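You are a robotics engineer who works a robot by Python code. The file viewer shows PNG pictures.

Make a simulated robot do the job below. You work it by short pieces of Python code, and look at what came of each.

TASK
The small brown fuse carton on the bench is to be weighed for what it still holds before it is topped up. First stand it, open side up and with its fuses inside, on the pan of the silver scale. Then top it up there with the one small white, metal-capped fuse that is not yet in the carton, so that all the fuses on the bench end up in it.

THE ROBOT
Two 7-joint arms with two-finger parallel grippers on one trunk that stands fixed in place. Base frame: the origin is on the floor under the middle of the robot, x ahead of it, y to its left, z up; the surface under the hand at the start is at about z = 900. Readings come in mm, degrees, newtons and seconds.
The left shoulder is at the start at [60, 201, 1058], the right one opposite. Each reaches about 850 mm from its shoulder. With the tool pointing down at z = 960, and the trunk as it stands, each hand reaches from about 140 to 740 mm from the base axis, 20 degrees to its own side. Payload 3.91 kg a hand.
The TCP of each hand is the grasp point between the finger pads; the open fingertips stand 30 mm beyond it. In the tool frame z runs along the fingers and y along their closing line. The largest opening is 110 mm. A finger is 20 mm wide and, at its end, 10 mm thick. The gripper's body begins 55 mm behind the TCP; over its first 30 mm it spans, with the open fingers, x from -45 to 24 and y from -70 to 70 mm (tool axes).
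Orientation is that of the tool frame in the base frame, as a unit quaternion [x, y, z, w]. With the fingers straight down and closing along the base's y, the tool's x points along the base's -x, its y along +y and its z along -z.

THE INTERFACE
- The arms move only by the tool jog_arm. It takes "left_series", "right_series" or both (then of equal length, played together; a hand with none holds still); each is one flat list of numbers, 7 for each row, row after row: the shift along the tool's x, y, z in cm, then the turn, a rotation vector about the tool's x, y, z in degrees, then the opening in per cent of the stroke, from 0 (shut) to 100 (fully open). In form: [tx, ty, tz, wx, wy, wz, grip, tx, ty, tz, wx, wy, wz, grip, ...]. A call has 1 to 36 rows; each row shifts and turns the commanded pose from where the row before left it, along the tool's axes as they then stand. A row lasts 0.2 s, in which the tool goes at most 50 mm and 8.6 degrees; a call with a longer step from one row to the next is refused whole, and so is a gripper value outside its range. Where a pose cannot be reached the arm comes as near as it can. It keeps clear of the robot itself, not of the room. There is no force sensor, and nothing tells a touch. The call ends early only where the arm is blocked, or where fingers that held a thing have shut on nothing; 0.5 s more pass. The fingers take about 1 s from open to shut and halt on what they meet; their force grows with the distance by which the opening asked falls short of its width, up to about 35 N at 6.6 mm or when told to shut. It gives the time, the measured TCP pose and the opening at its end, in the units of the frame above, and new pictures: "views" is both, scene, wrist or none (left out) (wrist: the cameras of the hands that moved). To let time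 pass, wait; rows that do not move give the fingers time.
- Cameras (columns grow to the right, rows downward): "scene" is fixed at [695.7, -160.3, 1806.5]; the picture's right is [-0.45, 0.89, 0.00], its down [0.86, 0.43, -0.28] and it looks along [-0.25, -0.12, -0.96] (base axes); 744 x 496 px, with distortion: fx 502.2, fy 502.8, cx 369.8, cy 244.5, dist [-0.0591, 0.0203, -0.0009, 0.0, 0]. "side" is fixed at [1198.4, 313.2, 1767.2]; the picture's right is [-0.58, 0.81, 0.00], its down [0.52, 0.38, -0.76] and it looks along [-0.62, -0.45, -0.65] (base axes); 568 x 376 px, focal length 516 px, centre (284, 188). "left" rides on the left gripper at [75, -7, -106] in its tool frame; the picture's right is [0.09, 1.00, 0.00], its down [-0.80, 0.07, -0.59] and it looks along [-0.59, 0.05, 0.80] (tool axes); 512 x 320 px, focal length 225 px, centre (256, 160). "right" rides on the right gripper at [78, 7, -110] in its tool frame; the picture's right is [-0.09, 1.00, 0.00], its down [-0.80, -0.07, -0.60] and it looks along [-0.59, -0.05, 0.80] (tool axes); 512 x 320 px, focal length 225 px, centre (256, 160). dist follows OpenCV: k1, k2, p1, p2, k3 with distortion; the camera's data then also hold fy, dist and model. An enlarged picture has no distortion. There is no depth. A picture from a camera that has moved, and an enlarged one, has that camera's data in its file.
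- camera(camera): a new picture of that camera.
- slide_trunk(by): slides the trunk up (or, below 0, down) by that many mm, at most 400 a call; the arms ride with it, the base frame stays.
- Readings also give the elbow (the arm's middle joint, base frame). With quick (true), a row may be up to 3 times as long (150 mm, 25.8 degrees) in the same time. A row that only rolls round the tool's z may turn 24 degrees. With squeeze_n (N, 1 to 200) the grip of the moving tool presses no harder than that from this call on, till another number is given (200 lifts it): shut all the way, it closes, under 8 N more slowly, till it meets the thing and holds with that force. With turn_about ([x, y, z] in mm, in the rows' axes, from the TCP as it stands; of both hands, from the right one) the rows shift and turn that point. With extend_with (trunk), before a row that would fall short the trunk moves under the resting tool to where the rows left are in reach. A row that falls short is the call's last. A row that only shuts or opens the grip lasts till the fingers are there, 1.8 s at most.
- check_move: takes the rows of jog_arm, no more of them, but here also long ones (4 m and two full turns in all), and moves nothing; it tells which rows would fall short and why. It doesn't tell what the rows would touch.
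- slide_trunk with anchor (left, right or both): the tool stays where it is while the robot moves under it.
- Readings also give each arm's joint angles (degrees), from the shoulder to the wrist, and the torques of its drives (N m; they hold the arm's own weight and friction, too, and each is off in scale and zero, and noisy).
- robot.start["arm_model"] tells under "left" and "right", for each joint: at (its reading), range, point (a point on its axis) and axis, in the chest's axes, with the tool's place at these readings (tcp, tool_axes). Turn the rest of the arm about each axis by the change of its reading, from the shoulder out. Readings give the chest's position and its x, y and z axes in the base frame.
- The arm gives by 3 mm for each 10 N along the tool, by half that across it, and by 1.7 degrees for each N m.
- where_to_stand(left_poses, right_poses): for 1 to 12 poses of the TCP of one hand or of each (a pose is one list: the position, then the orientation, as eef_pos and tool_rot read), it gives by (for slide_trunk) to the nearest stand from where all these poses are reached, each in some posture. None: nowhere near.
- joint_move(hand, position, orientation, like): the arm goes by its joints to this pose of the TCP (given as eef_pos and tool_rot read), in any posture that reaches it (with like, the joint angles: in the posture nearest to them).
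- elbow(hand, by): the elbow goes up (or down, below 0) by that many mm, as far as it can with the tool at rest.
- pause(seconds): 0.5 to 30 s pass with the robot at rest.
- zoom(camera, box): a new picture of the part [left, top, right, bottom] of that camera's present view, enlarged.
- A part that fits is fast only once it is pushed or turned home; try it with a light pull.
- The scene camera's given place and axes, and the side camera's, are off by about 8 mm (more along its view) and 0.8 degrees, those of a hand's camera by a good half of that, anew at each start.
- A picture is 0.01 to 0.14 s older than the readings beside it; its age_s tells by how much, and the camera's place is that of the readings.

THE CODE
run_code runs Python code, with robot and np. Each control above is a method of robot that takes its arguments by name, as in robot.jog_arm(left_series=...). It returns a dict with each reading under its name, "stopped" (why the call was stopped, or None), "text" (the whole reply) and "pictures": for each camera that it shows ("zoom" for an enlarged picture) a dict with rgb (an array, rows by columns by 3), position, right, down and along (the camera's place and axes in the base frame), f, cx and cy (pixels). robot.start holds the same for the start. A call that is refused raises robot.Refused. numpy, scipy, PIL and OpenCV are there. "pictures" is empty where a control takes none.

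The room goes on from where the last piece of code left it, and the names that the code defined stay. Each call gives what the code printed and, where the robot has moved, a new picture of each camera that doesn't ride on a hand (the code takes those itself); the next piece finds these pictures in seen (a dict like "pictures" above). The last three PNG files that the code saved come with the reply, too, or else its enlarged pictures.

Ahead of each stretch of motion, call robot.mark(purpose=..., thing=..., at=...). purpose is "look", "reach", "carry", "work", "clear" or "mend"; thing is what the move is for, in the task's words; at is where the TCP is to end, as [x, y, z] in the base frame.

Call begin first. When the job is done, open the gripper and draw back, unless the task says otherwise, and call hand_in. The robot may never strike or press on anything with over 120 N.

Request:
begin()

```text
The code runs in /workdir/runs/start0.
t: 0.0
left_eef_pos: [444.0, -46.7, 1157.9]
left_tool_rot: [0.0, 1.0, 0.001, -0.001]
left_grip_width: 109.9
left_joint angles: [-42.9, 37.2, -2.7, 65.2, -13.5, 90.9, 42.0]
left_joint torques: [-5.03, -15.24, 0.82, -5.83, 0.06, -0.2, 0.07]
left_elbow: [207.5, 163.7, 1358.2]
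right_eef_pos: [358.8, -338.0, 1245.6]
right_tool_rot: [0.0, 1.0, 0.001, 0.0]
right_grip_width: 109.8
right_joint angles: [2.6, -0.8, 4.0, 76.4, -20.6, 104.0, -3.7]
right_joint torques: [-1.75, -8.05, 1.63, -6.93, 0.06, 0.04, 0.01]
right_elbow: [56.6, -316.1, 1376.0]
trunk travel left (down, up): [-502.0, 88.0]
chest position: [1.6, -3.0, 1056.3]
chest axes: [[1.0, 0.0, -0.0015], [0.0, 1.0, 0.0009], [0.0015, -0.0009, 1.0]]
at 0 s; pictures: scene, side
```

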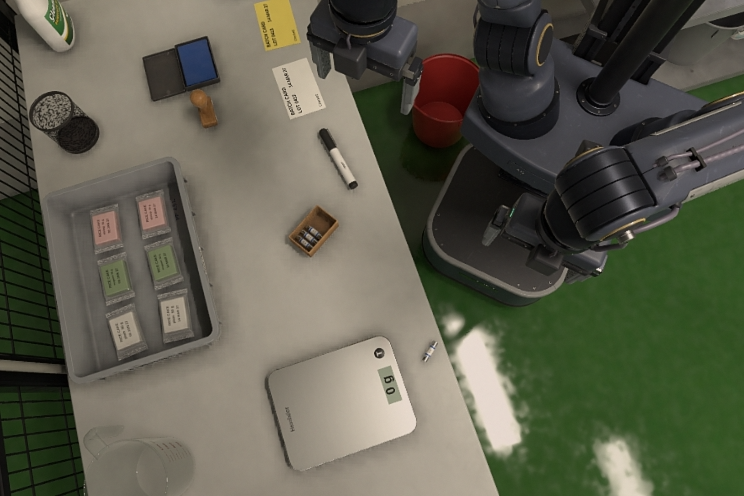

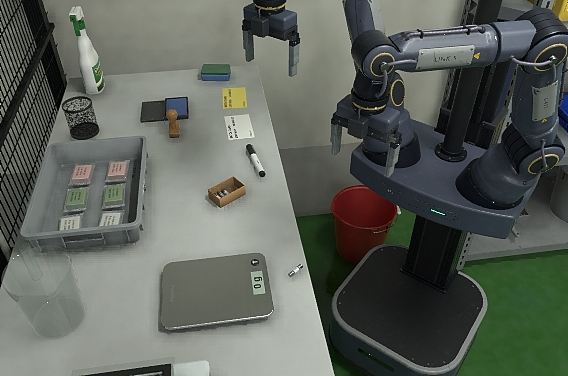

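```python
import json
print(robot.start.keys())
print(robot.start['arm_model'])
for k,v in robot.start['pictures'].items():
    print(k,{a:b for a,b in v.items() if a!='rgb'})
from PIL import Image
Z={}
def zoom(cam,box,name):
    r=robot.zoom(camera=cam,box=box)
    p=r['pictures']['zoom']; Z[name]=p
    Image.fromarray(p['rgb']).save(name+'.png')
    print(name,p['rgb'].shape,{a:b for a,b in p.items() if a!='rgb'})
    return p
zoom('scene',[254,190,374,270],'c_scene')
zoom('side',[182,162,272,222],'c_side')
zoom('scene',[370,310,490,390],'f_scene')
```

```text
dict_keys(['stopped', 'text', 't', 'left_eef_pos', 'left_tool_rot', 'left_grip_width', 'left_joint angles', 'left_joint torques', 'left_elbow', 'right_eef_pos', 'right_tool_rot', 'right_grip_width', 'right_joint angles', 'right_joint torques', 'right_elbow', 'trunk travel left (down, up)', 'chest position', 'chest axes', 'pictures', 'arm_model'])
{'left': {'at': [-42.92, 37.22, -2.66, 65.21, -13.5, 90.87, 41.98], 'range': [[-129.0, 129.0], [-84.0, 118.0], [-147.0, 147.0], [2.0, 152.0], [-164.0, 164.0], [-115.0, 115.0], [-172.0, 172.0]], 'point': [[58.7, 147.1, -151.0], [58.5, 202.4, 0.1], [103.2, 190.9, 90.4], [207.8, 164.2, 300.9], [282.0, 97.4, 302.7], [439.7, -44.5, 306.4], [439.8, -44.5, 236.4]], 'axis': [[-0.0014, 0.3438, 0.9391], [0.6813, 0.6877, -0.2508], [-0.4417, 0.1131, -0.89], [0.6535, 0.7203, -0.2328], [-0.7433, 0.6687, -0.0173], [0.6688, 0.7434, 0.0006], [-0.0019, 0.001, 1.0]], 'slides': [False, False, False, False, False, False, False], 'tcp': [440.1, -44.7, 101.3], 'tool_axes': [[-1.0, -0.0001, -0.0019], [-0.0001, 1.0, -0.001], [0.0019, -0.001, -1.0]]}, 'right': {'at': [2.57, -0.78, 4.03, 76.35, -20.62, 104.01, -3.65], 'range': [[-129.0, 129.0], [-84.0, 118.0], [-147.0, 147.0], [2.0, 152.0], [-164.0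, 164.0], [-115.0, 115.0], [-172.0, 172.0]], 'point': [[58.7, -145.4, -150.7], [58.5, -200.4, 0.5], [56.9, -235.1, 95.8], [53.4, -315.8, 318.1], [150.0, -322.0, 342.5], [355.3, -335.1, 394.3], [355.5, -335.2, 324.3]], 'axis': [[0.0014, 0.342, -0.9397], [0.0444, 0.9387, 0.3418], [-0.015, -0.3414, 0.9398], [-0.026, 0.9397, 0.341], [0.9678, -0.0618, 0.2441], [0.0639, 0.998, -0.0006], [0.002, -0.0007, -1.0]], 'slides': [False, False, False, False, False, False, False], 'tcp': [355.7, -335.3, 189.3], 'tool_axes': [[-1.0, 0.0002, -0.002], [0.0002, 1.0, -0.0007], [0.002, -0.0007, -1.0]]}}
scene {'position': array([ 695.7, -160.3, 1806.5]), 'right': array([-0.4492,  0.8934,  0.    ]), 'down': array([ 0.8588,  0.4318, -0.2757]), 'along': array([-0.2463, -0.1238, -0.9612]), 'f': 502.2, 'cx': 369.8, 'cy': 244.5, 'fy': 502.8, 'dist': array([-0.0591,  0.0203, -0.0009,  0.    ,  0.    ]), 'model': 'radial', 'age_s': 0.103}
right {'position': array([ 282.4, -330.7, 1355. ]), 'right': array([0.0879, 0.9961, 0.001 ]), 'down': array([ 0.8012, -0.0713,  0.594 ]), 'along': array([ 0.5918, -0.0514, -0.8044]), 'f': 225.2, 'cx': 256.0, 'cy': 160.0, 'age_s': 0.11}
left {'position': array([ 368.4,  -53.8, 1263.7]), 'right': array([-8.820e-02,  9.961e-01,  7.000e-04]), 'down': array([0.8021, 0.0706, 0.593 ]), 'along': array([ 0.5908,  0.0528, -0.8052]), 'f': 225.2, 'cx': 256.0, 'cy': 160.0, 'age_s': 0.095}
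side {'position': array([1198.4,  313.2, 1767.2]), 'right': array([-0.5833,  0.8123,  0.    ]), 'down': array([ 0.5246,  0.3767, -0.7635]), 'along': array([-0.6202, -0.4453, -0.6458]), 'f': 516.5, 'cx': 284.0, 'cy': 188.0, 'age_s': 0.094}
c_scene (500, 744, 3) {'position': array([ 695.7, -160.3, 1806.5]), 'right': array([-0.4492,  0.8934,  0.    ]), 'down': array([ 0.8588,  0.4318, -0.2757]), 'along': array([-0.2463, -0.1238, -0.9612]), 'f': 3102.5, 'cx': 717.8, 'cy': 339.8, 'age_s': 0.103}
c_side (376, 568, 3) {'position': array([1198.4,  313.2, 1767.2]), 'right': array([-0.5833,  0.8123,  0.    ]), 'down': array([ 0.5246,  0.3767, -0.7635]), 'along': array([-0.6202, -0.4453, -0.6458]), 'f': 3236.9, 'cx': 641.2, 'cy': 162.9, 'age_s': 0.094}
f_scene (500, 744, 3) {'position': array([ 695.7, -160.3, 1806.5]), 'right': array([-0.4492,  0.8934,  0.    ]), 'down': array([ 0.8588,  0.4318, -0.2757]), 'along': array([-0.2463, -0.1238, -0.9612]), 'f': 3085.2, 'cx': -1.1, 'cy': -401.7, 'age_s': 0.103}
at 0 s; pictures: c_scene.png, c_side.png, f_scene.png
```

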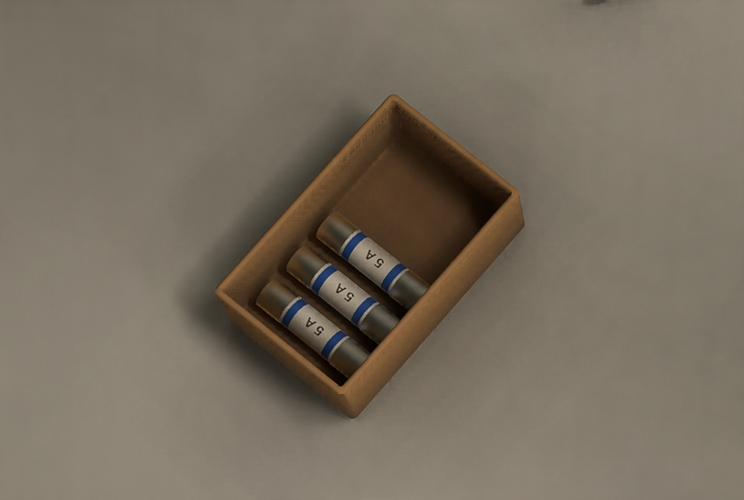

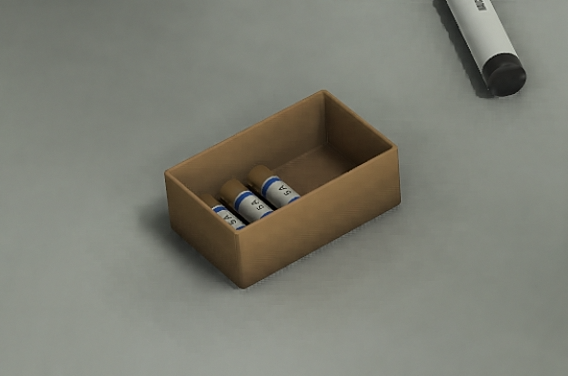

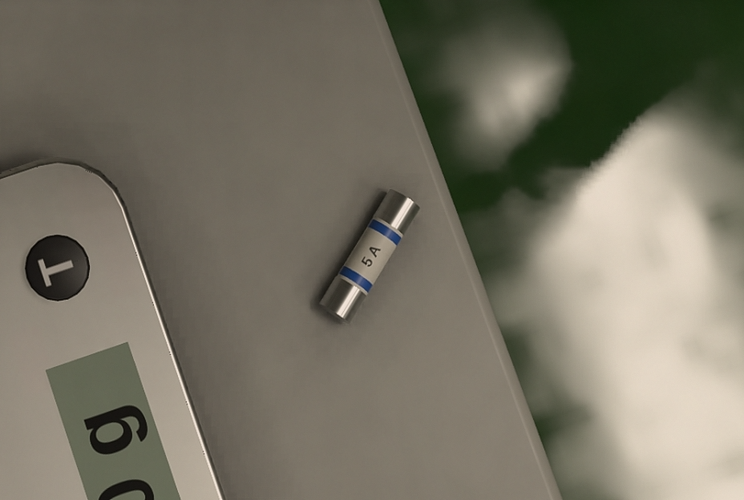

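```python
zoom('side',[250,240,340,300],'f_side')
zoom('scene',[230,325,460,479],'s_scene')
zoom('side',[145,240,295,340],'s_side')
```

```text
f_side (376, 568, 3) {'position': array([1198.4,  313.2, 1767.2]), 'right': array([-0.5833,  0.8123,  0.    ]), 'down': array([ 0.5246,  0.3767, -0.7635]), 'along': array([-0.6202, -0.4453, -0.6458]), 'f': 3236.9, 'cx': 215.1, 'cy': -325.9, 'age_s': 0.094}
s_scene (500, 744, 3) {'position': array([ 695.7, -160.3, 1806.5]), 'right': array([-0.4492,  0.8934,  0.    ]), 'down': array([ 0.8588,  0.4318, -0.2757]), 'along': array([-0.2463, -0.1238, -0.9612]), 'f': 1592.0, 'cx': 452.2, 'cy': -255.6, 'age_s': 0.103}
s_side (376, 568, 3) {'position': array([1198.4,  313.2, 1767.2]), 'right': array([-0.5833,  0.8123,  0.    ]), 'down': array([ 0.5246,  0.3767, -0.7635]), 'along': array([-0.6202, -0.4453, -0.6458]), 'f': 1942.1, 'cx': 524.6, 'cy': -195.5, 'age_s': 0.094}
at 0 s; pictures: f_side.png, s_scene.png, s_side.png
```

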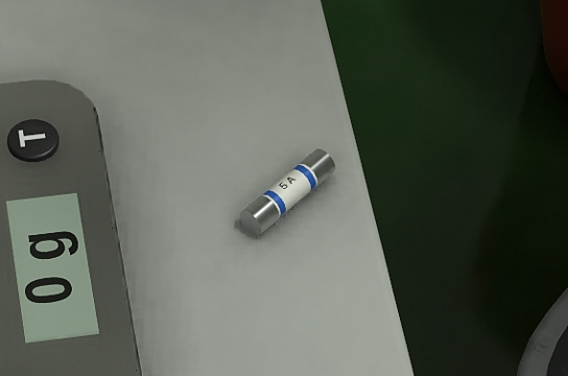

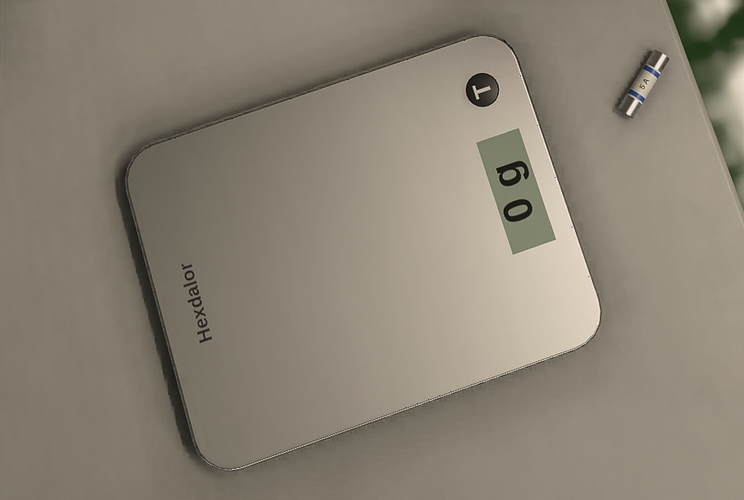

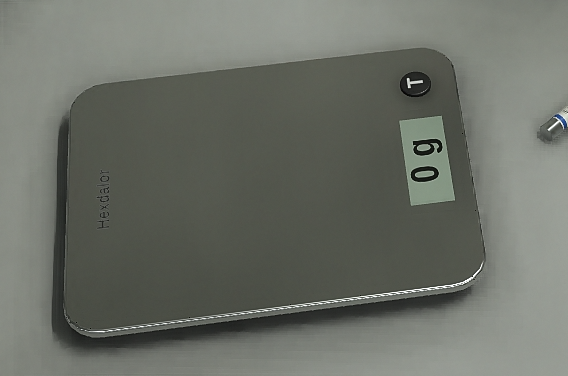

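```python
def cam(c,name,s=2):
    r=robot.camera(camera=c); p=r['pictures'][c]; Z[name]=p
    im=Image.fromarray(p['rgb']); im=im.resize((im.width*s,im.height*s),Image.LANCZOS); im.save(name+'.png')
    print(name,{a:b for a,b in p.items() if a!='rgb'})
    return p
cam('left','L0');cam('right','R0')
```

```text
L0 {'position': array([ 368.4,  -53.8, 1263.7]), 'right': array([-8.820e-02,  9.961e-01,  7.000e-04]), 'down': array([0.8021, 0.0706, 0.593 ]), 'along': array([ 0.5908,  0.0528, -0.8052]), 'f': 225.2, 'cx': 256.0, 'cy': 160.0, 'age_s': 0.095}
R0 {'position': array([ 282.4, -330.7, 1355. ]), 'right': array([0.0879, 0.9961, 0.001 ]), 'down': array([ 0.8012, -0.0713,  0.594 ]), 'along': array([ 0.5918, -0.0514, -0.8044]), 'f': 225.2, 'cx': 256.0, 'cy': 160.0, 'age_s': 0.11}
at 0 s; pictures: L0.png, R0.png
```

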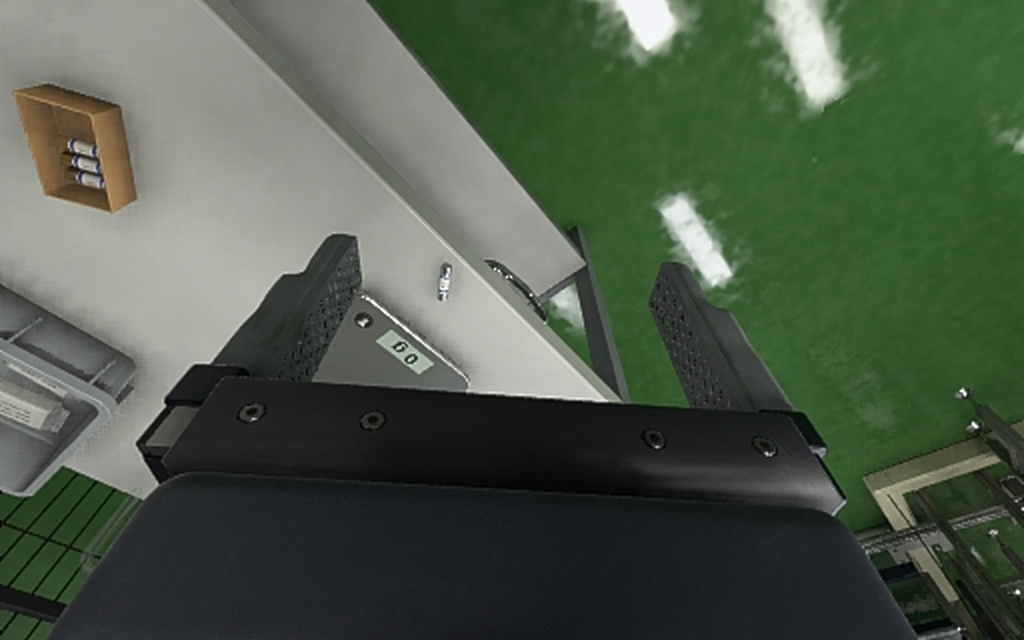

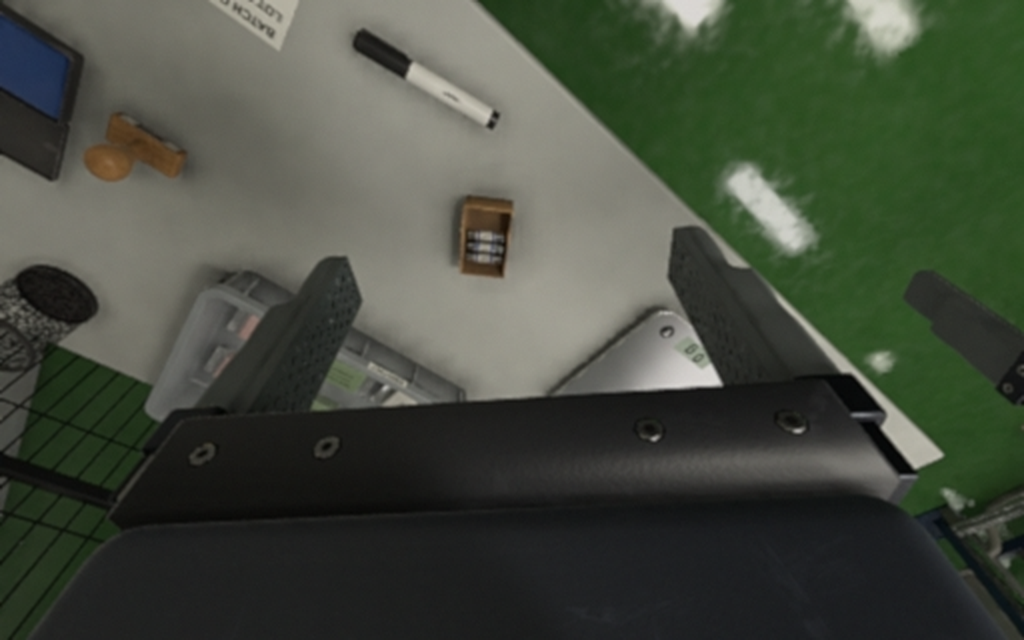

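```python
zoom('left',[0,35,128,115],'c_left')
zoom('right',[200,92,286,146],'c_right')
zoom('left',[160,125,272,195],'f_left')
```

```text
c_left (320, 512, 3) {'position': array([ 368.4,  -53.8, 1263.7]), 'right': array([-8.820e-02,  9.961e-01,  7.000e-04]), 'down': array([0.8021, 0.0706, 0.593 ]), 'along': array([ 0.5908,  0.0528, -0.8052]), 'f': 901.0, 'cx': 1024.0, 'cy': 500.0, 'age_s': 0.095}
c_right (320, 512, 3) {'position': array([ 282.4, -330.7, 1355. ]), 'right': array([0.0879, 0.9961, 0.001 ]), 'down': array([ 0.8012, -0.0713,  0.594 ]), 'along': array([ 0.5918, -0.0514, -0.8044]), 'f': 1334.8, 'cx': 333.0, 'cy': 403.0, 'age_s': 0.11}
f_left (320, 512, 3) {'position': array([ 368.4,  -53.8, 1263.7]), 'right': array([-8.820e-02,  9.961e-01,  7.000e-04]), 'down': array([0.8021, 0.0706, 0.593 ]), 'along': array([ 0.5908,  0.0528, -0.8052]), 'f': 1029.7, 'cx': 438.9, 'cy': 160.0, 'age_s': 0.095}
at 0 s; pictures: c_left.png, c_right.png, f_left.png
```

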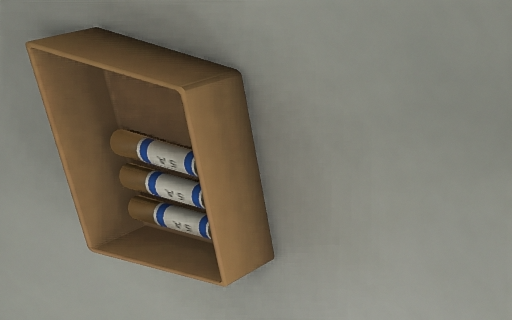

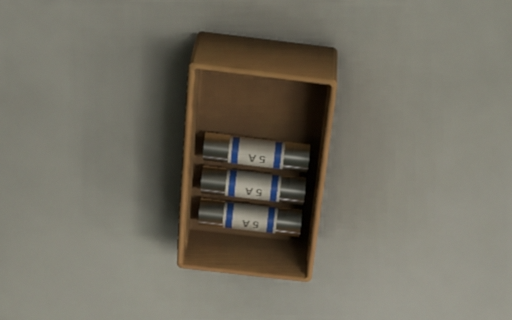

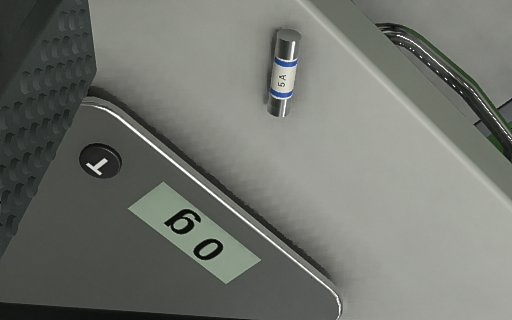

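```python
from scipy.spatial.transform import Rotation as Rot
from scipy.optimize import least_squares
np.set_printoptions(precision=1,suppress=True,linewidth=150)
def ray(p,uv):
    d=p['along']+p['right']*(uv[0]-p['cx'])/p['f']+p['down']*(uv[1]-p['cy'])/p['f']
    return np.array(p['position'],float),d/np.linalg.norm(d)
def tri(obs):
    A=np.zeros((3,3));b=np.zeros(3);L=[]
    for n,uv in obs:
        o,d=ray(Z[n],uv);M=np.eye(3)-np.outer(d,d);A+=M;b+=M@o;L.append((M,o))
    X=np.linalg.solve(A,b)
    return X,[np.linalg.norm(M@(X-o)) for M,o in L]
def onz(n,uv,z):
    o,d=ray(Z[n],uv);return o+d*(z-o[2])/d[2]
O={
'tA':[('c_scene',(393,95)),('c_side',(325,90)),('c_left',(26,43)),('c_right',(190,63))],
'tB':[('c_scene',(518,191)),('c_side',(397,146)),('c_left',(185,90)),('c_right',(337,80))],
'tC':[('c_scene',(340,394)),('c_side',(239,233)),('c_left',(225,286)),('c_right',(311,281))],
'tD':[('c_scene',(215,292)),('c_side',(164,171)),('c_left',(90,250)),('c_right',(178,266))],
'bA':[('c_left',(96,27)),('c_right',(198,32))],
'bB':[('c_scene',(525,223)),('c_side',(401,203)),('c_left',(240,71)),('c_right',(337,48))],
'bC':[('c_scene',(353,418)),('c_side',(243,289)),('c_left',(274,257))],
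'fuse':[('f_scene',(370,256)),('f_side',(287,192)),('f_left',(284,74))],
'T':[('f_scene',(57,268)),('f_side',(33,138)),('f_left',(100,161))],
'd1':[('s_scene',(477,142)),('s_side',(400,120)),('f_left',(128,209))],
'd2':[('s_scene',(519,129)),('s_side',(442,116)),('f_left',(163,182))],
'd3':[('s_scene',(556,239)),('s_side',(454,201)),('f_left',(262,260))],
'd4':[('s_scene',(513,254)),('s_side',(411,206)),('f_left',(227,284))],
}
for k,o in O.items():
    X,e=tri(o);print(k,X,np.array(e))
camof={'c_scene':'scene','f_scene':'scene','s_scene':'scene','c_side':'side','f_side':'side','s_side':'side','c_left':'left','f_left':'left','L0':'left','c_right':'right','R0':'right'}
cams=['scene','side','left','right']
def corr(n,P):
    p=Z[n];i=cams.index(camof[n]);q=P[6*i:6*i+6]
    Rm=np.array([p['right'],p['down'],p['along']]).T
    R2=Rm@Rot.from_rotvec(np.radians(q[3:])).as_matrix()
    return p['position']+Rm@q[:3],R2,p
def proj(n,P,X):
    o,R2,p=corr(n,P);v=R2.T@(X-o);return np.array([p['cx']+p['f']*v[0]/v[2],p['cy']+p['f']*v[1]/v[2]])
def onzc(n,uv,z,P=None):
    o,R2,p=corr(n,PP if P is None else P);d=R2@np.array([(uv[0]-p['cx'])/p['f'],(uv[1]-p['cy'])/p['f'],1]);return o+d*(z-o[2])/d[2]
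def BA(O,levels):
    keys=list(O);X0=np.concatenate([tri(O[k])[0] for k in keys])
    sig=np.array([4,4,7,.5,.5,.5]*2+[2.5,2.5,4,.3,.3,.3]*2)
    def res(v):
        P=v[:24];r=[P/sig];XX={k:v[24+3*i:27+3*i] for i,k in enumerate(keys)}
        for k in keys:
            for n,uv in O[k]: r.append((proj(n,P,XX[k])-uv)/1.2)
        for g in levels:
            z=np.array([XX[k][2] for k in g]);r.append((z-z.mean())/0.3)
        return np.concatenate(r)
    s=least_squares(res,np.r_[np.zeros(24),X0])
    C=np.linalg.inv(s.jac.T@s.jac);sd=np.sqrt(np.diag(C))
    XX={k:s.x[24+3*i:27+3*i] for i,k in enumerate(keys)}
    print('cost',s.cost);print(np.round(s.x[:24].reshape(4,6),2))
    for i,k in enumerate(keys):print(k,XX[k],sd[24+3*i:27+3*i],np.array([np.linalg.norm(proj(n,s.x[:24],XX[k])-uv) for n,uv in O[k]]))
    return s.x[:24],XX
lev=[['tA','tB','tC','tD'],['bA','bB','bC'],['d1','d2','d3','d4']]
PP,XX=BA(O,lev)
```

```text
tA [ 448.1 -388.3  936.4] [ 4.7  7.2 10.8  3.6]
tB [ 458.4 -341.1  937.1] [ 4.4  6.5 10.4  3.4]
tC [ 534.1 -358.3  936.4] [5.3 6.6 8.9 2.3]
tD [ 523.8 -405.8  935.8] [ 5.2  7.4 10.4  2.3]
bA [ 456.3 -394.6  886.8] [0. 0.]
bB [ 458.5 -340.9  908.4] [4.1 5.9 9.3 3.5]
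bC [ 534.  -357.   908.3] [5.9 5.7 8.2]
fuse [590.1 -94.8 913.5] [3.  1.9 1.9]
T [ 632.2 -171.2  926.2] [4.6 3.6 3.1]
d1 [ 657.9 -162.   924.8] [4.6 3.5 3. ]
d2 [ 641.7 -145.2  924.9] [4.6 3.2 2.6]
d3 [ 683.8 -104.1  923.1] [4.8 3.  3. ]
d4 [ 700.4 -120.7  922.9] [5.1 3.5 3.2]
cost 23.670552937737
[[ -0.    0.9  14.7  -0.3  -0.3   0.1]
 [ -1.9   2.7  -4.1  -0.5  -0.4  -0.4]
 [  1.4   0.6 -10.6  -0.1   0.   -0.2]
 [ -1.1   0.1   4.3   0.1  -0.3   0.2]]
tA [ 453.3 -396.1  924.1] [2.5 2.7 4. ] [1.3 1.4 0.9 1.7]
tB [ 463.9 -348.2  924.2] [2.5 2.5 3.9] [1.7 1.5 2.3 0.8]
tC [ 541.  -365.5  924.3] [2.6 2.6 3.9] [1.5 1.7 0.8 1.3]
tD [ 530.4 -413.4  924.2] [2.6 2.8 3.9] [0.5 1.  0.6 0.3]
bA [ 453.3 -396.4  894.5] [2.5 2.8 4.1] [0.9 0.9]
bB [ 463.9 -348.3  894.5] [2.5 2.6 4.1] [0.6 0.7 0.8 0.6]
bC [ 540.8 -365.8  894.4] [2.6 2.6 4.1] [0.2 0.2 0.7]
fuse [597.8 -97.8 900.1] [2.6 2.2 3.7] [0.5 0.4 0.4]
T [ 641.  -175.4  914.8] [2.7 2.2 3.6] [1.  0.9 1. ]
d1 [ 667.  -165.8  913.7] [2.8 2.2 3.6] [0.2 0.4 0.6]
d2 [ 650.4 -148.8  913.7] [2.7 2.2 3.6] [0.7 0.7 0.9]
d3 [ 692.9 -106.3  913.6] [2.9 2.3 3.6] [0.5 0.8 0.4]
d4 [ 709.7 -123.1  913.6] [2.9 2.3 3.6] [0.5 0.3 0.4]
at 0 s; pictures: none, as the robot has not moved
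```

```python
zoom('side',[318,112,414,176],'gl_side')
zoom('side',[226,20,316,80],'gr_side')
zoom('scene',[296,30,436,124],'gr_scene')
for uv in [(300,94),(420,52),(170,138),(540,135),(580,255),(545,360),(280,455),(138,235),(188,410)]:
    print(uv,onzc('s_scene',uv,913.6))
for n,a,b in [('f_scene',(404,196),(335,313)),('f_side',(325,160),(250,224)),('f_left',(289,36),(278,111))]:
    A=onzc(n,a,900);B=onzc(n,b,900);d=B-A;print(n,A,B,np.linalg.norm(d),np.degrees(np.arctan2(d[1],d[0])))
```

```text
gl_side (376, 568, 3) {'position': array([1198.4,  313.2, 1767.2]), 'right': array([-0.6,  0.8,  0. ]), 'down': array([ 0.5,  0.4, -0.8]), 'along': array([-0.6, -0.4, -0.6]), 'f': 3034.6, 'cx': -197.8, 'cy': 446.5, 'age_s': 0.094}
gr_side (376, 568, 3) {'position': array([1198.4,  313.2, 1767.2]), 'right': array([-0.6,  0.8,  0. ]), 'down': array([ 0.5,  0.4, -0.8]), 'along': array([-0.6, -0.4, -0.6]), 'f': 3236.9, 'cx': 365.5, 'cy': 1052.8, 'age_s': 0.094}
gr_scene (500, 744, 3) {'position': array([ 695.7, -160.3, 1806.5]), 'right': array([-0.4,  0.9,  0. ]), 'down': array([ 0.9,  0.4, -0.3]), 'along': array([-0.2, -0.1, -1. ]), 'f': 2622.9, 'cx': 391.9, 'cy': 1130.5, 'age_s': 0.103}
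(300, 94) [ 687.2 -262.3  913.6]
(420, 52) [ 638.3 -214.5  913.6]
(170, 138) [ 738.9 -313.8  913.6]
(540, 135) [ 648.5 -137.1  913.6]
(580, 255) [694.3 -91.6 913.6]
(545, 360) [749.1 -85.6 913.6]
(280, 455) [ 850.6 -186.5  913.6]
(138, 235) [ 789.9 -304.5  913.6]
(188, 410) [ 853.1 -238.9  913.6]
f_scene [578.2 -96.1 900. ] [616.4 -99.9 900. ] 38.445237526770185 -5.714577352291693
f_side [578.2 -95.4 900. ] [617.  -99.8 900. ] 39.01803380027158 -6.437499763116277
f_left [579.5 -95.9 900. ] [ 617.3 -100.4  900. ] 38.13312489502695 -6.874444293703344
at 0 s; pictures: gl_side.png, gr_side.png, gr_scene.png
```

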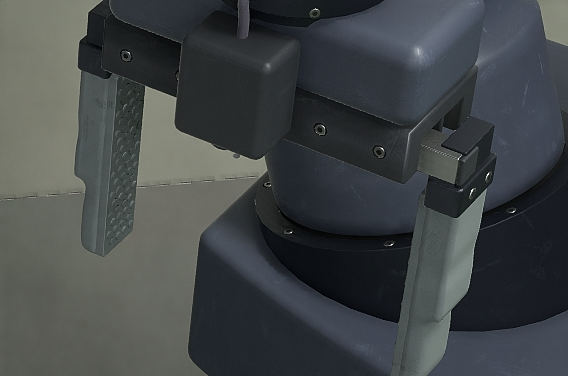

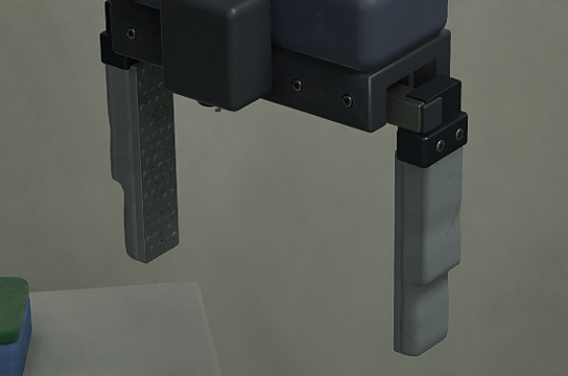

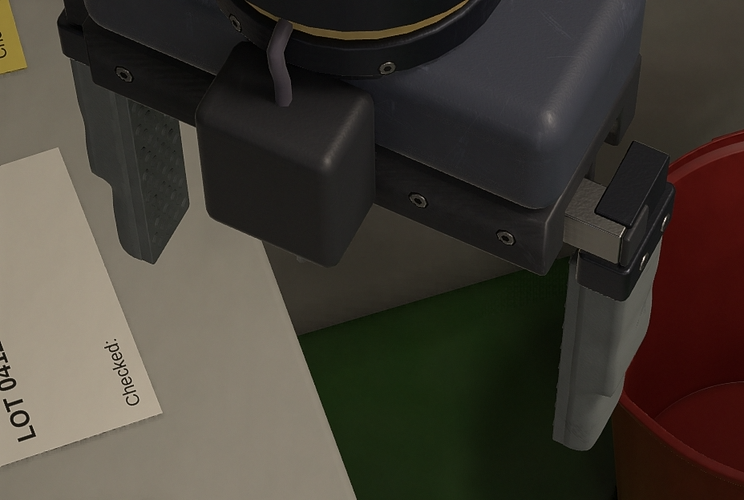

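```python
def up(name,s=2,pts=None):
    from PIL import ImageDraw
    im=Image.fromarray(Z[name]['rgb']); im=im.resize((im.width*s,im.height*s),Image.LANCZOS)
    if pts is not None:
        d=ImageDraw.Draw(im)
        for u,v in pts: d.ellipse([u*s-2,v*s-2,u*s+2,v*s+2],fill='red')
    im.save(name+'.png')
zoom('right',[140,80,380,230],'t_right');zoom('left',[140,80,380,230],'t_left');zoom('side',[318,130,414,194],'gl_side2')
camof.update(t_right='right',t_left='left',gl_side='side',gl_side2='side',gr_side='side',gr_scene='scene')
def tips(h,st):
    R=Rot.from_quat(st[h+'_tool_rot']).as_matrix();p=np.array(st[h+'_eef_pos']);w=st[h+'_grip_width']/2
    return [p+R@np.array([x,y,30]) for y in(-w,w) for x in(-10,10)]
for n,h in [('gr_side','right'),('gr_scene','right'),('gl_side','left'),('gl_side2','left'),('t_right','right'),('t_left','left')]:
    pts=[proj(n,PP,X) for X in tips(h,robot.start)];print(n,np.array(pts).ravel(), np.array([proj(n,PP*0,X) for X in tips(h,robot.start)]).ravel())
up('gl_side2');up('t_right');up('t_left')
```

```text
t_right (320, 512, 3) {'position': array([ 282.4, -330.7, 1355. ]), 'right': array([0.1, 1. , 0. ]), 'down': array([ 0.8, -0.1,  0.6]), 'along': array([ 0.6, -0.1, -0.8]), 'f': 480.5, 'cx': 247.5, 'cy': 170.7, 'age_s': 0.11}
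t_left (320, 512, 3) {'position': array([ 368.4,  -53.8, 1263.7]), 'right': array([-0.1,  1. ,  0. ]), 'down': array([0.8, 0.1, 0.6]), 'along': array([ 0.6,  0.1, -0.8]), 'f': 480.5, 'cx': 247.5, 'cy': 170.7, 'age_s': 0.095}
gl_side2 (376, 568, 3) {'position': array([1198.4,  313.2, 1767.2]), 'right': array([-0.6,  0.8,  0. ]), 'down': array([ 0.5,  0.4, -0.8]), 'along': array([-0.6, -0.4, -0.6]), 'f': 3034.6, 'cx': -197.8, 'cy': 340.8, 'age_s': 0.094}
gr_side [155.6 250.5 189.7 230.3 398.3 336.1 431.2 314.1] [120.8 288.3 154.8 267.8 364.3 372.6 397.2 350.4]
gr_scene [162.9 246.3 199.8 184.8 555.3 418.3 590.2 354.3] [156.1 285.6 192.3 225.6 538.9 455.1 573.1 392.7]
gl_side [108.8 245.5 138.8 218.  389.2 362.7 417.3 332.4] [ 80.9 278.7 110.8 250.8 362.6 394.4 390.5 363.8]
gl_side2 [108.8 139.8 138.8 112.3 389.2 257.  417.3 226.7] [ 80.9 173.  110.8 145.1 362.6 288.7 390.5 258.1]
t_right [ 92.3 144.4  74.1  91.3 422.3 118.4 430.3  60.7] [ 90.4 144.1  73.   92.3 411.7 120.1 419.1  64.4]
t_left [ 85.7 123.3  79.   70.5 393.7 147.9 409.9  98.7] [ 78.9 123.8  71.   67.1 407.3 148.7 425.4  96. ]
at 0 s; pictures: gl_side2.png, t_right.png, t_left.png
```

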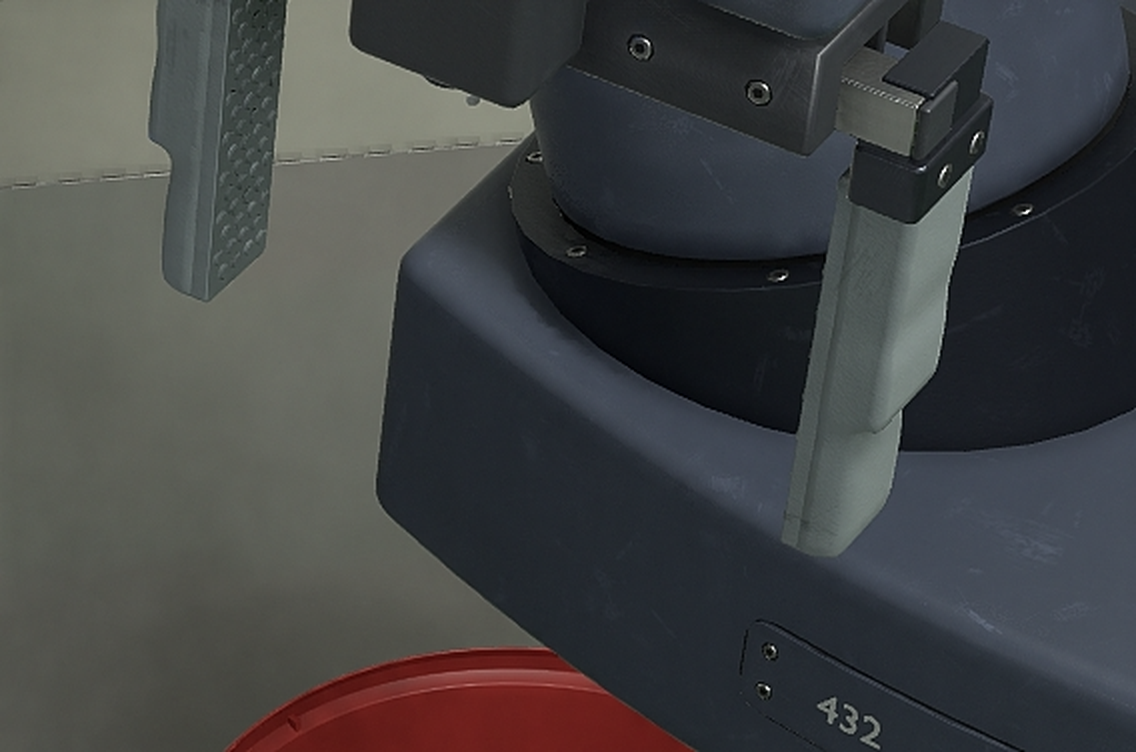

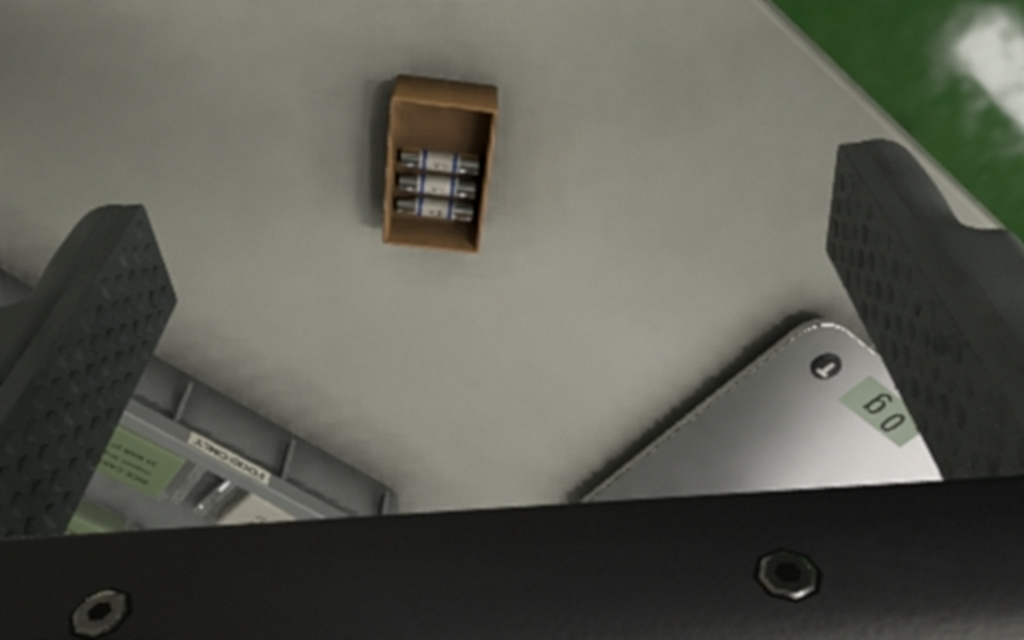

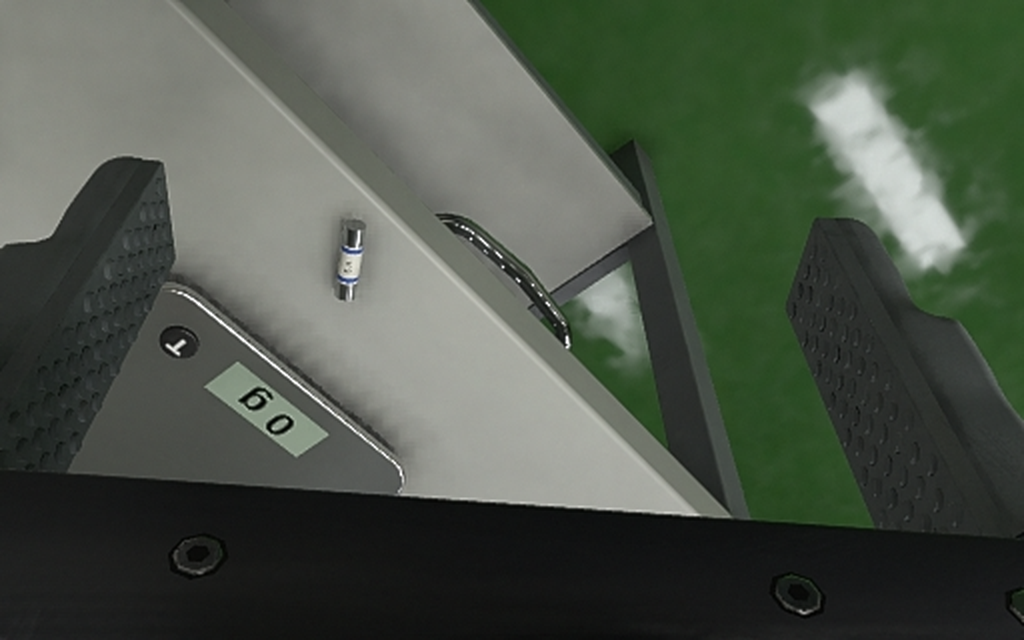

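```python
st0=robot.start
# known: (pic, hand, state, sx, sy, uv)
K=[('gr_side','right',st0,-1,-1,(146,263)),('gr_side','right',st0,1,-1,(179,245)),('gr_side','right',st0,-1,1,(394,351)),
('gr_scene','right',st0,-1,-1,(154,265)),('gr_scene','right',st0,1,-1,(189,206)),('gr_scene','right',st0,-1,1,(553,441)),
('gl_side2','left',st0,-1,-1,(104,151.5)),('gl_side2','left',st0,1,-1,(133,125)),('gl_side2','left',st0,-1,1,(391,271.5)),
('t_right','right',st0,-1,-1,(88.5,150)),('t_right','right',st0,1,-1,(71.5,102)),('t_right','right',st0,-1,1,(413,124)),('t_right','right',st0,1,1,(419,72)),
('t_left','left',st0,-1,-1,(88,130)),('t_left','left',st0,1,-1,(81,80)),('t_left','left',st0,-1,1,(393,154.5)),('t_left','left',st0,1,1,(407.5,109))]
O['T'].append(('t_right',(412.5,183)));O['d1'].append(('t_right',(419.5,200)));O['d2'].append(('t_right',(435.5,187.5)));O['d4'].append(('t_right',(450.5,223.5)))
def BA(O,levels,K,verbose=True):
    keys=list(O);X0=np.concatenate([tri(O[k])[0] for k in keys])
    sig=np.array([6,6,12,.6,.6,.6]*2+[3,3,7,.4,.4,.4]*2)
    def res(v):
        P=v[:24];r=[P/sig,[(v[-1]-10)/1.,(v[-2]-30)/.7]];XX={k:v[24+3*i:27+3*i] for i,k in enumerate(keys)}
        for k in keys:
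            for n,uv in O[k]: r.append((proj(n,P,XX[k])-uv)/1.3)
        for g in levels:
            z=np.array([XX[k][2] for k in g]);r.append((z-z.mean())/0.3)
        for n,h,st,sx,sy,uv in K:
            R=Rot.from_quat(st[h+'_tool_rot']).as_matrix();X=np.array(st[h+'_eef_pos'])+R@np.array([sx*v[-1],sy*st[h+'_grip_width']/2,v[-2]])
            r.append((proj(n,P,X)-uv)/1.5)
        return np.concatenate(r)
    s=least_squares(res,np.r_[np.zeros(24),X0,30,10])
    C=np.linalg.inv(s.jac.T@s.jac);sd=np.sqrt(np.diag(C))
    XX={k:s.x[24+3*i:27+3*i] for i,k in enumerate(keys)}
    print('cost',s.cost,s.x[-2:]);print(np.round(s.x[:24].reshape(4,6),2).tolist());print(s.fun[-2*len(K):]*1.5)
    for i,k in enumerate(keys):print(k,XX[k],sd[24+3*i:27+3*i],np.array([np.linalg.norm(proj(n,s.x[:24],XX[k])-uv) for n,uv in O[k]]))
    return s.x[:24],XX
PP,XX=BA(O,lev,K)
zs=XX['d1'][2]
for uv in [(300,94),(420,52),(170,138),(540,135),(580,255),(545,360),(280,455),(138,235),(188,410)]:
    print(uv,onzc('s_scene',uv,zs))
```

```text
cost 32.306132242086846 [29.9  9.5]
[[-2.23, -7.61, 19.0, -0.49, -0.02, 0.3], [-5.32, 4.49, 4.12, -0.13, -0.12, -0.38], [2.73, -1.59, -12.83, -0.03, -0.44, -0.33], [2.33, -2.03, 1.41, 0.09, -0.74, 0.25]]
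[ 1.1  0.1  0.4 -1.  -2.4 -2.4  1.   0.8  1.   0.9 -2.  -1.8  1.7  1.7  1.   2.1 -2.3 -1.   0.   0.3 -0.3 -0.5  0.   0.5  0.5 -0.6  0.  -0.3  0.8
  1.  -0.2 -0.4  0.1 -0.4]
tA [ 447.6 -394.8  930.1] [0.8 0.7 1.3] [1.7 0.8 1.  1.5]
tB [ 458.3 -347.4  930.1] [0.8 0.7 1.3] [1.7 1.9 2.6 0.9]
tC [ 534.7 -364.8  930.1] [0.8 0.7 1.3] [1.5 1.5 0.4 1. ]
tD [ 524.  -412.3  930. ] [0.9 0.8 1.3] [0.7 1.1 0.3 0.5]
bA [ 447.7 -395.3  900.7] [0.9 0.9 1.4] [0.8 0.9]
bB [ 458.3 -347.5  900.8] [0.9 0.7 1.4] [0.7 0.2 0.7 0.5]
bC [ 534.4 -365.1  900.6] [0.9 0.8 1.4] [0.2 0.5 0.9]
fuse [591.7 -99.8 904.3] [1.  0.6 1.3] [0.6 0.5 0.4]
T [ 634.3 -177.   918.9] [1.  0.6 1.3] [0.7 0.7 0.7 0.4]
d1 [ 660.3 -167.5  917.7] [1.  0.7 1.3] [0.6 0.4 0.8 1.2]
d2 [ 643.9 -150.6  917.6] [1.  0.6 1.3] [0.3 0.6 0.8 0.6]
d3 [ 686.2 -108.6  917.4] [1.1 0.7 1.3] [0.7 1.2 0.6]
d4 [ 702.8 -125.3  917.5] [1.1 0.7 1.4] [0.8 0.8 0.5 0.6]
(300, 94) [ 679.8 -263.5  917.7]
(420, 52) [ 631.4 -215.9  917.7]
(170, 138) [ 730.9 -314.8  917.7]
(540, 135) [ 641.9 -139.1  917.7]
(580, 255) [687.5 -94.1 917.7]
(545, 360) [742.  -88.3 917.7]
(280, 455) [ 842.4 -189.   917.7]
(138, 235) [ 781.5 -305.8  917.7]
(188, 410) [ 844.6 -241.   917.7]
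at 0 s; pictures: none, as the robot has not moved
```

```python
R_down=np.diag([-1.,1,-1])
def ori(yaw,tilt=0,roll=0):
    # tilt>0: fingers lean forward (wrist back) about the closing line
    return Rot.from_euler('z',yaw,degrees=True).as_matrix()@Rot.from_euler('y',-tilt,degrees=True).as_matrix()@Rot.from_euler('x',roll,degrees=True).as_matrix()@R_down
def pose(st,h='right'): return np.array(st[h+'_eef_pos'],float),Rot.from_quat(st[h+'_tool_rot']).as_matrix()
def rows_of(p,R,seq):
    out=[]
    for q,S,g in seq:
        out+=list(R.T@(np.array(q)-p)/10)+list(Rot.from_matrix(R.T@S).as_rotvec(degrees=True))+[g]
        p,R=np.array(q,float),S
    return [float(x) for x in out]
cc=np.mean([XX[k] for k in('tA','tB','tC','tD')],0);d=XX['tC']+XX['tD']-XX['tA']-XX['tB'];cy=np.degrees(np.arctan2(d[1],d[0]));print(cc,cy)
def dirv(a): return np.array([np.cos(np.radians(a)),np.sin(np.radians(a)),0])
Rg=ori(cy,18);pg=np.r_[cc[:2],919]+4*dirv(cy)-19*Rg[:,2];print(pg,Rg[:,2]*100)
Rp=ori(-44.5,18);pp=np.array([723,-211,919+17.6])+4*dirv(-44.5)-19*Rp[:,2]
Rf=ori(-6.3,6);pf=np.array([591.7,-99.8,902.3])-30*Rf[:,2]
Rd=ori(45.5,9);pd=np.array([723,-211,923])-17*dirv(-44.5)-30*Rd[:,2]
U=np.array([0,0,1.])
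seq=[(pg+70*U,Rg,70),(pg,Rg,70),(pg+60*U,Rg,45),(pp+40*U,Rp,45),(pp,Rp,45),(pp+60*U,Rp,70),(pf+70*U,Rf,30),(pf,Rf,30),(pf+80*U,Rf,10),(pd+50*U,Rd,10),(pd,Rd,10),(pd+50*U,Rd,10)]
p,R=pose(st0)
print(robot.check_move(right_series=rows_of(p,R,seq))['text'])
print(robot.where_to_stand(right_poses=[list(map(float,q))+list(map(float,Rot.from_matrix(S).as_quat())) for q,S,g in seq])['text'])
# bin's near corner/edge
p_=robot.start['pictures']['scene'];Z['sc0']=p_;camof['sc0']='scene'
for uv in [(176,160),(218,335)]: print(onzc('sc0',uv,975))
```

```text
[ 491.2 -379.8  930.1] -12.880067906054435
[ 489.3 -379.4  937.1] [ 30.1  -6.9 -95.1]
every row is in reach
by: None
[ 496.9 -645.9  975. ]
[ 726.9 -421.1  975. ]
at 0 s; pictures: scene, side
```

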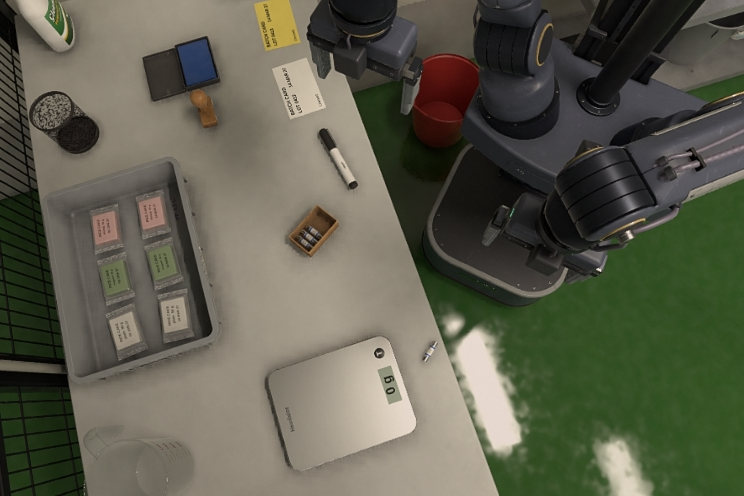

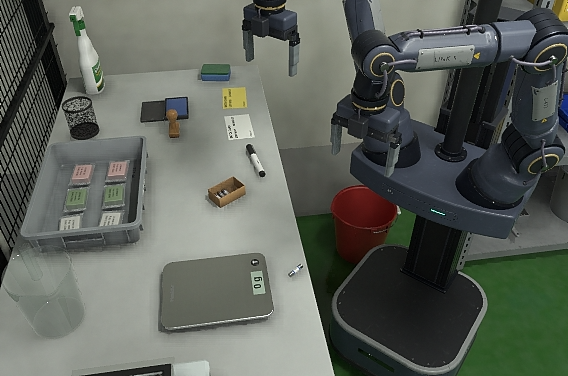

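```python
def P7(q,S): return list(map(float,q))+list(map(float,Rot.from_matrix(S).as_quat()))
for q,S,g in seq:
    w=q-205*S[:,2]
    print(q,round(np.linalg.norm(w-[60,-203.4,1056.6])),robot.where_to_stand(right_poses=[P7(q,S)])['text'])
r=robot.check_move(right_series=rows_of(p,R,seq));print({k:v for k,v in r.items()})
```

```text
[ 489.3 -379.4 1007.1] 427 by: 0.0
[ 489.3 -379.4  937.1] 409 by: 0.0
[ 489.3 -379.4  997.1] 424 by: 0.0
[ 721.7 -209.7  994.7] 632 by: None
[ 721.7 -209.7  954.7] 625 by: None
[ 721.7 -209.7 1014.7] 636 by: None
[ 588.6  -99.5 1002.1] 539 by: -100.0
[588.6 -99.5 932.1] 524 by: 0.0
[ 588.6  -99.5 1012.1] 542 by: 0.0
[ 707.6 -202.4 1002.6] 643 by: None
[ 707.6 -202.4  952.6] 633 by: None
[ 707.6 -202.4 1002.6] 643 by: None
{'stopped': None, 'text': 'every row is in reach', 'every row is in reach': '', 'pictures': {}}
at 0 s; pictures: scene, side
```

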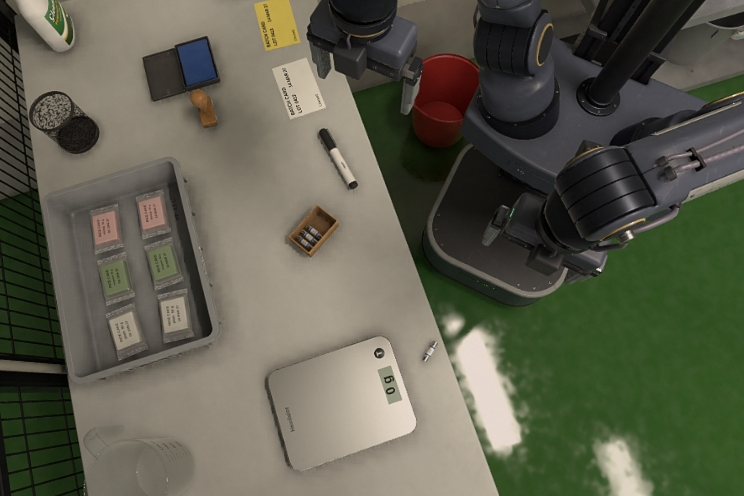

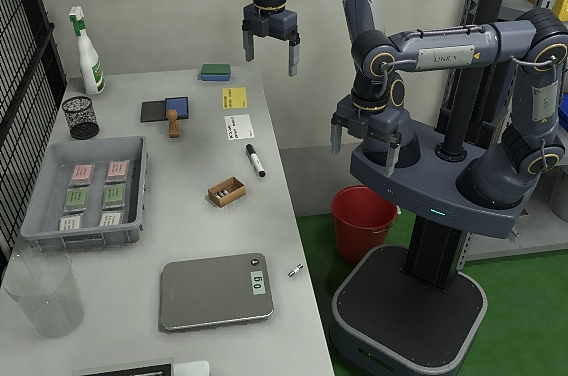

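```python
from scipy.spatial.transform import Slerp
ST={'st':st0};CMD={'p':pose(st0)[0],'R':pose(st0)[1],'g':100.}
def sm(t): return t*t*(3-2*t)
def bez(P,t):
    P=[np.array(x,float) for x in P]
    while len(P)>1: P=[a+(b-a)*t for a,b in zip(P[:-1],P[1:])]
    return P[0]
def slerp(A,B,t): return A@Rot.from_rotvec(Rot.from_matrix(A.T@B).as_rotvec()*t).as_matrix()
def path(ctrl,R1,g1,n,p0=None,R0=None,g0=None,rs=(0,1),gs=(0,1)):
    p0=CMD['p'] if p0 is None else p0;R0=CMD['R'] if R0 is None else R0;g0=CMD['g'] if g0 is None else g0
    P=[p0]+list(ctrl);T=np.linspace(0,1,400);Q=np.array([bez(P,t) for t in T]);L=np.r_[0,np.cumsum(np.linalg.norm(np.diff(Q,axis=0),axis=1))]
    out=[]
    for i in range(1,n+1):
        s=sm(i/n);t=np.interp(s*L[-1],L,T) if L[-1]>1e-6 else s
        a=sm(np.clip((i/n-rs[0])/(rs[1]-rs[0]),0,1));b=np.clip((i/n-gs[0])/(gs[1]-gs[0]),0,1)
        out.append((bez(P,t),slerp(R0,R1,a),float(g0+(g1-g0)*b)))
    return out
def go(seq,**kw):
    r=robot.jog_arm(right_series=rows_of(CMD['p'],CMD['R'],seq),**kw)
    ST['st']=r;CMD.update(p=np.array(seq[-1][0]),R=seq[-1][1],g=seq[-1][2])
    p,R=pose(r)
    print('t',r['t'],'stopped',r['stopped'],'pos',p,'err',p-CMD['p'],'rot err',np.round(Rot.from_matrix(CMD['R'].T@R).as_rotvec(degrees=True),2).tolist(),'grip',r['right_grip_width'])
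    print(r['right_joint angles'],r['right_elbow'],r['chest position'],r['right_joint torques'])
    return r
def mark(purpose,thing,at): robot.mark(purpose=purpose,thing=thing,at=[float(x) for x in at])
Rg=ori(cy,22);pg=np.r_[cc[:2],919]+4*dirv(cy)-19*Rg[:,2]
pre=pg-48*Rg[:,2]
mark('reach','fuse carton',pg)
s=path([pre-90*Rg[:,2],pre],Rg,68,12,gs=(0.1,0.5))
r=go(s)
def hz(box,name):
    camof[name]='right';r=robot.zoom(camera='right',box=box);Z[name]=r['pictures']['zoom']
hz([140,20,380,170],'R1');st1=r
pts=[proj('R1',PP,XX[k]) for k in('tA','tB','tC','tD','bA','bB')]+[proj('R1',PP,X) for X in tips('right',r)]
print(np.array(pts)*2);up('R1',2,pts)
```

```text
t 3.4 stopped None pos [ 470.  -374.7  980.7] err [-0.6  0.4 -0.4] rot err [0.1, -0.06, 0.21] grip 74.9
[11.6, 14.7, -7.2, 107.6, -26.6, 31.5, 10.6] [143.1, -332.6, 1362.5] [1.9, -3.0, 1056.3] [-2.97, -14.3, 1.46, -5.79, -0.03, -0.24, 0.03]
[[307.4 265. ]
 [625.9 232.1]
 [619.1 534.2]
 [399.7 551.9]
 [317.4 150.3]
 [607.3 117. ]
 [279.7 553. ]
 [251.2 449.7]
 [717.3 518.7]
 [722.3 409.4]]
at 3 s; pictures: scene, side, R1.png
```

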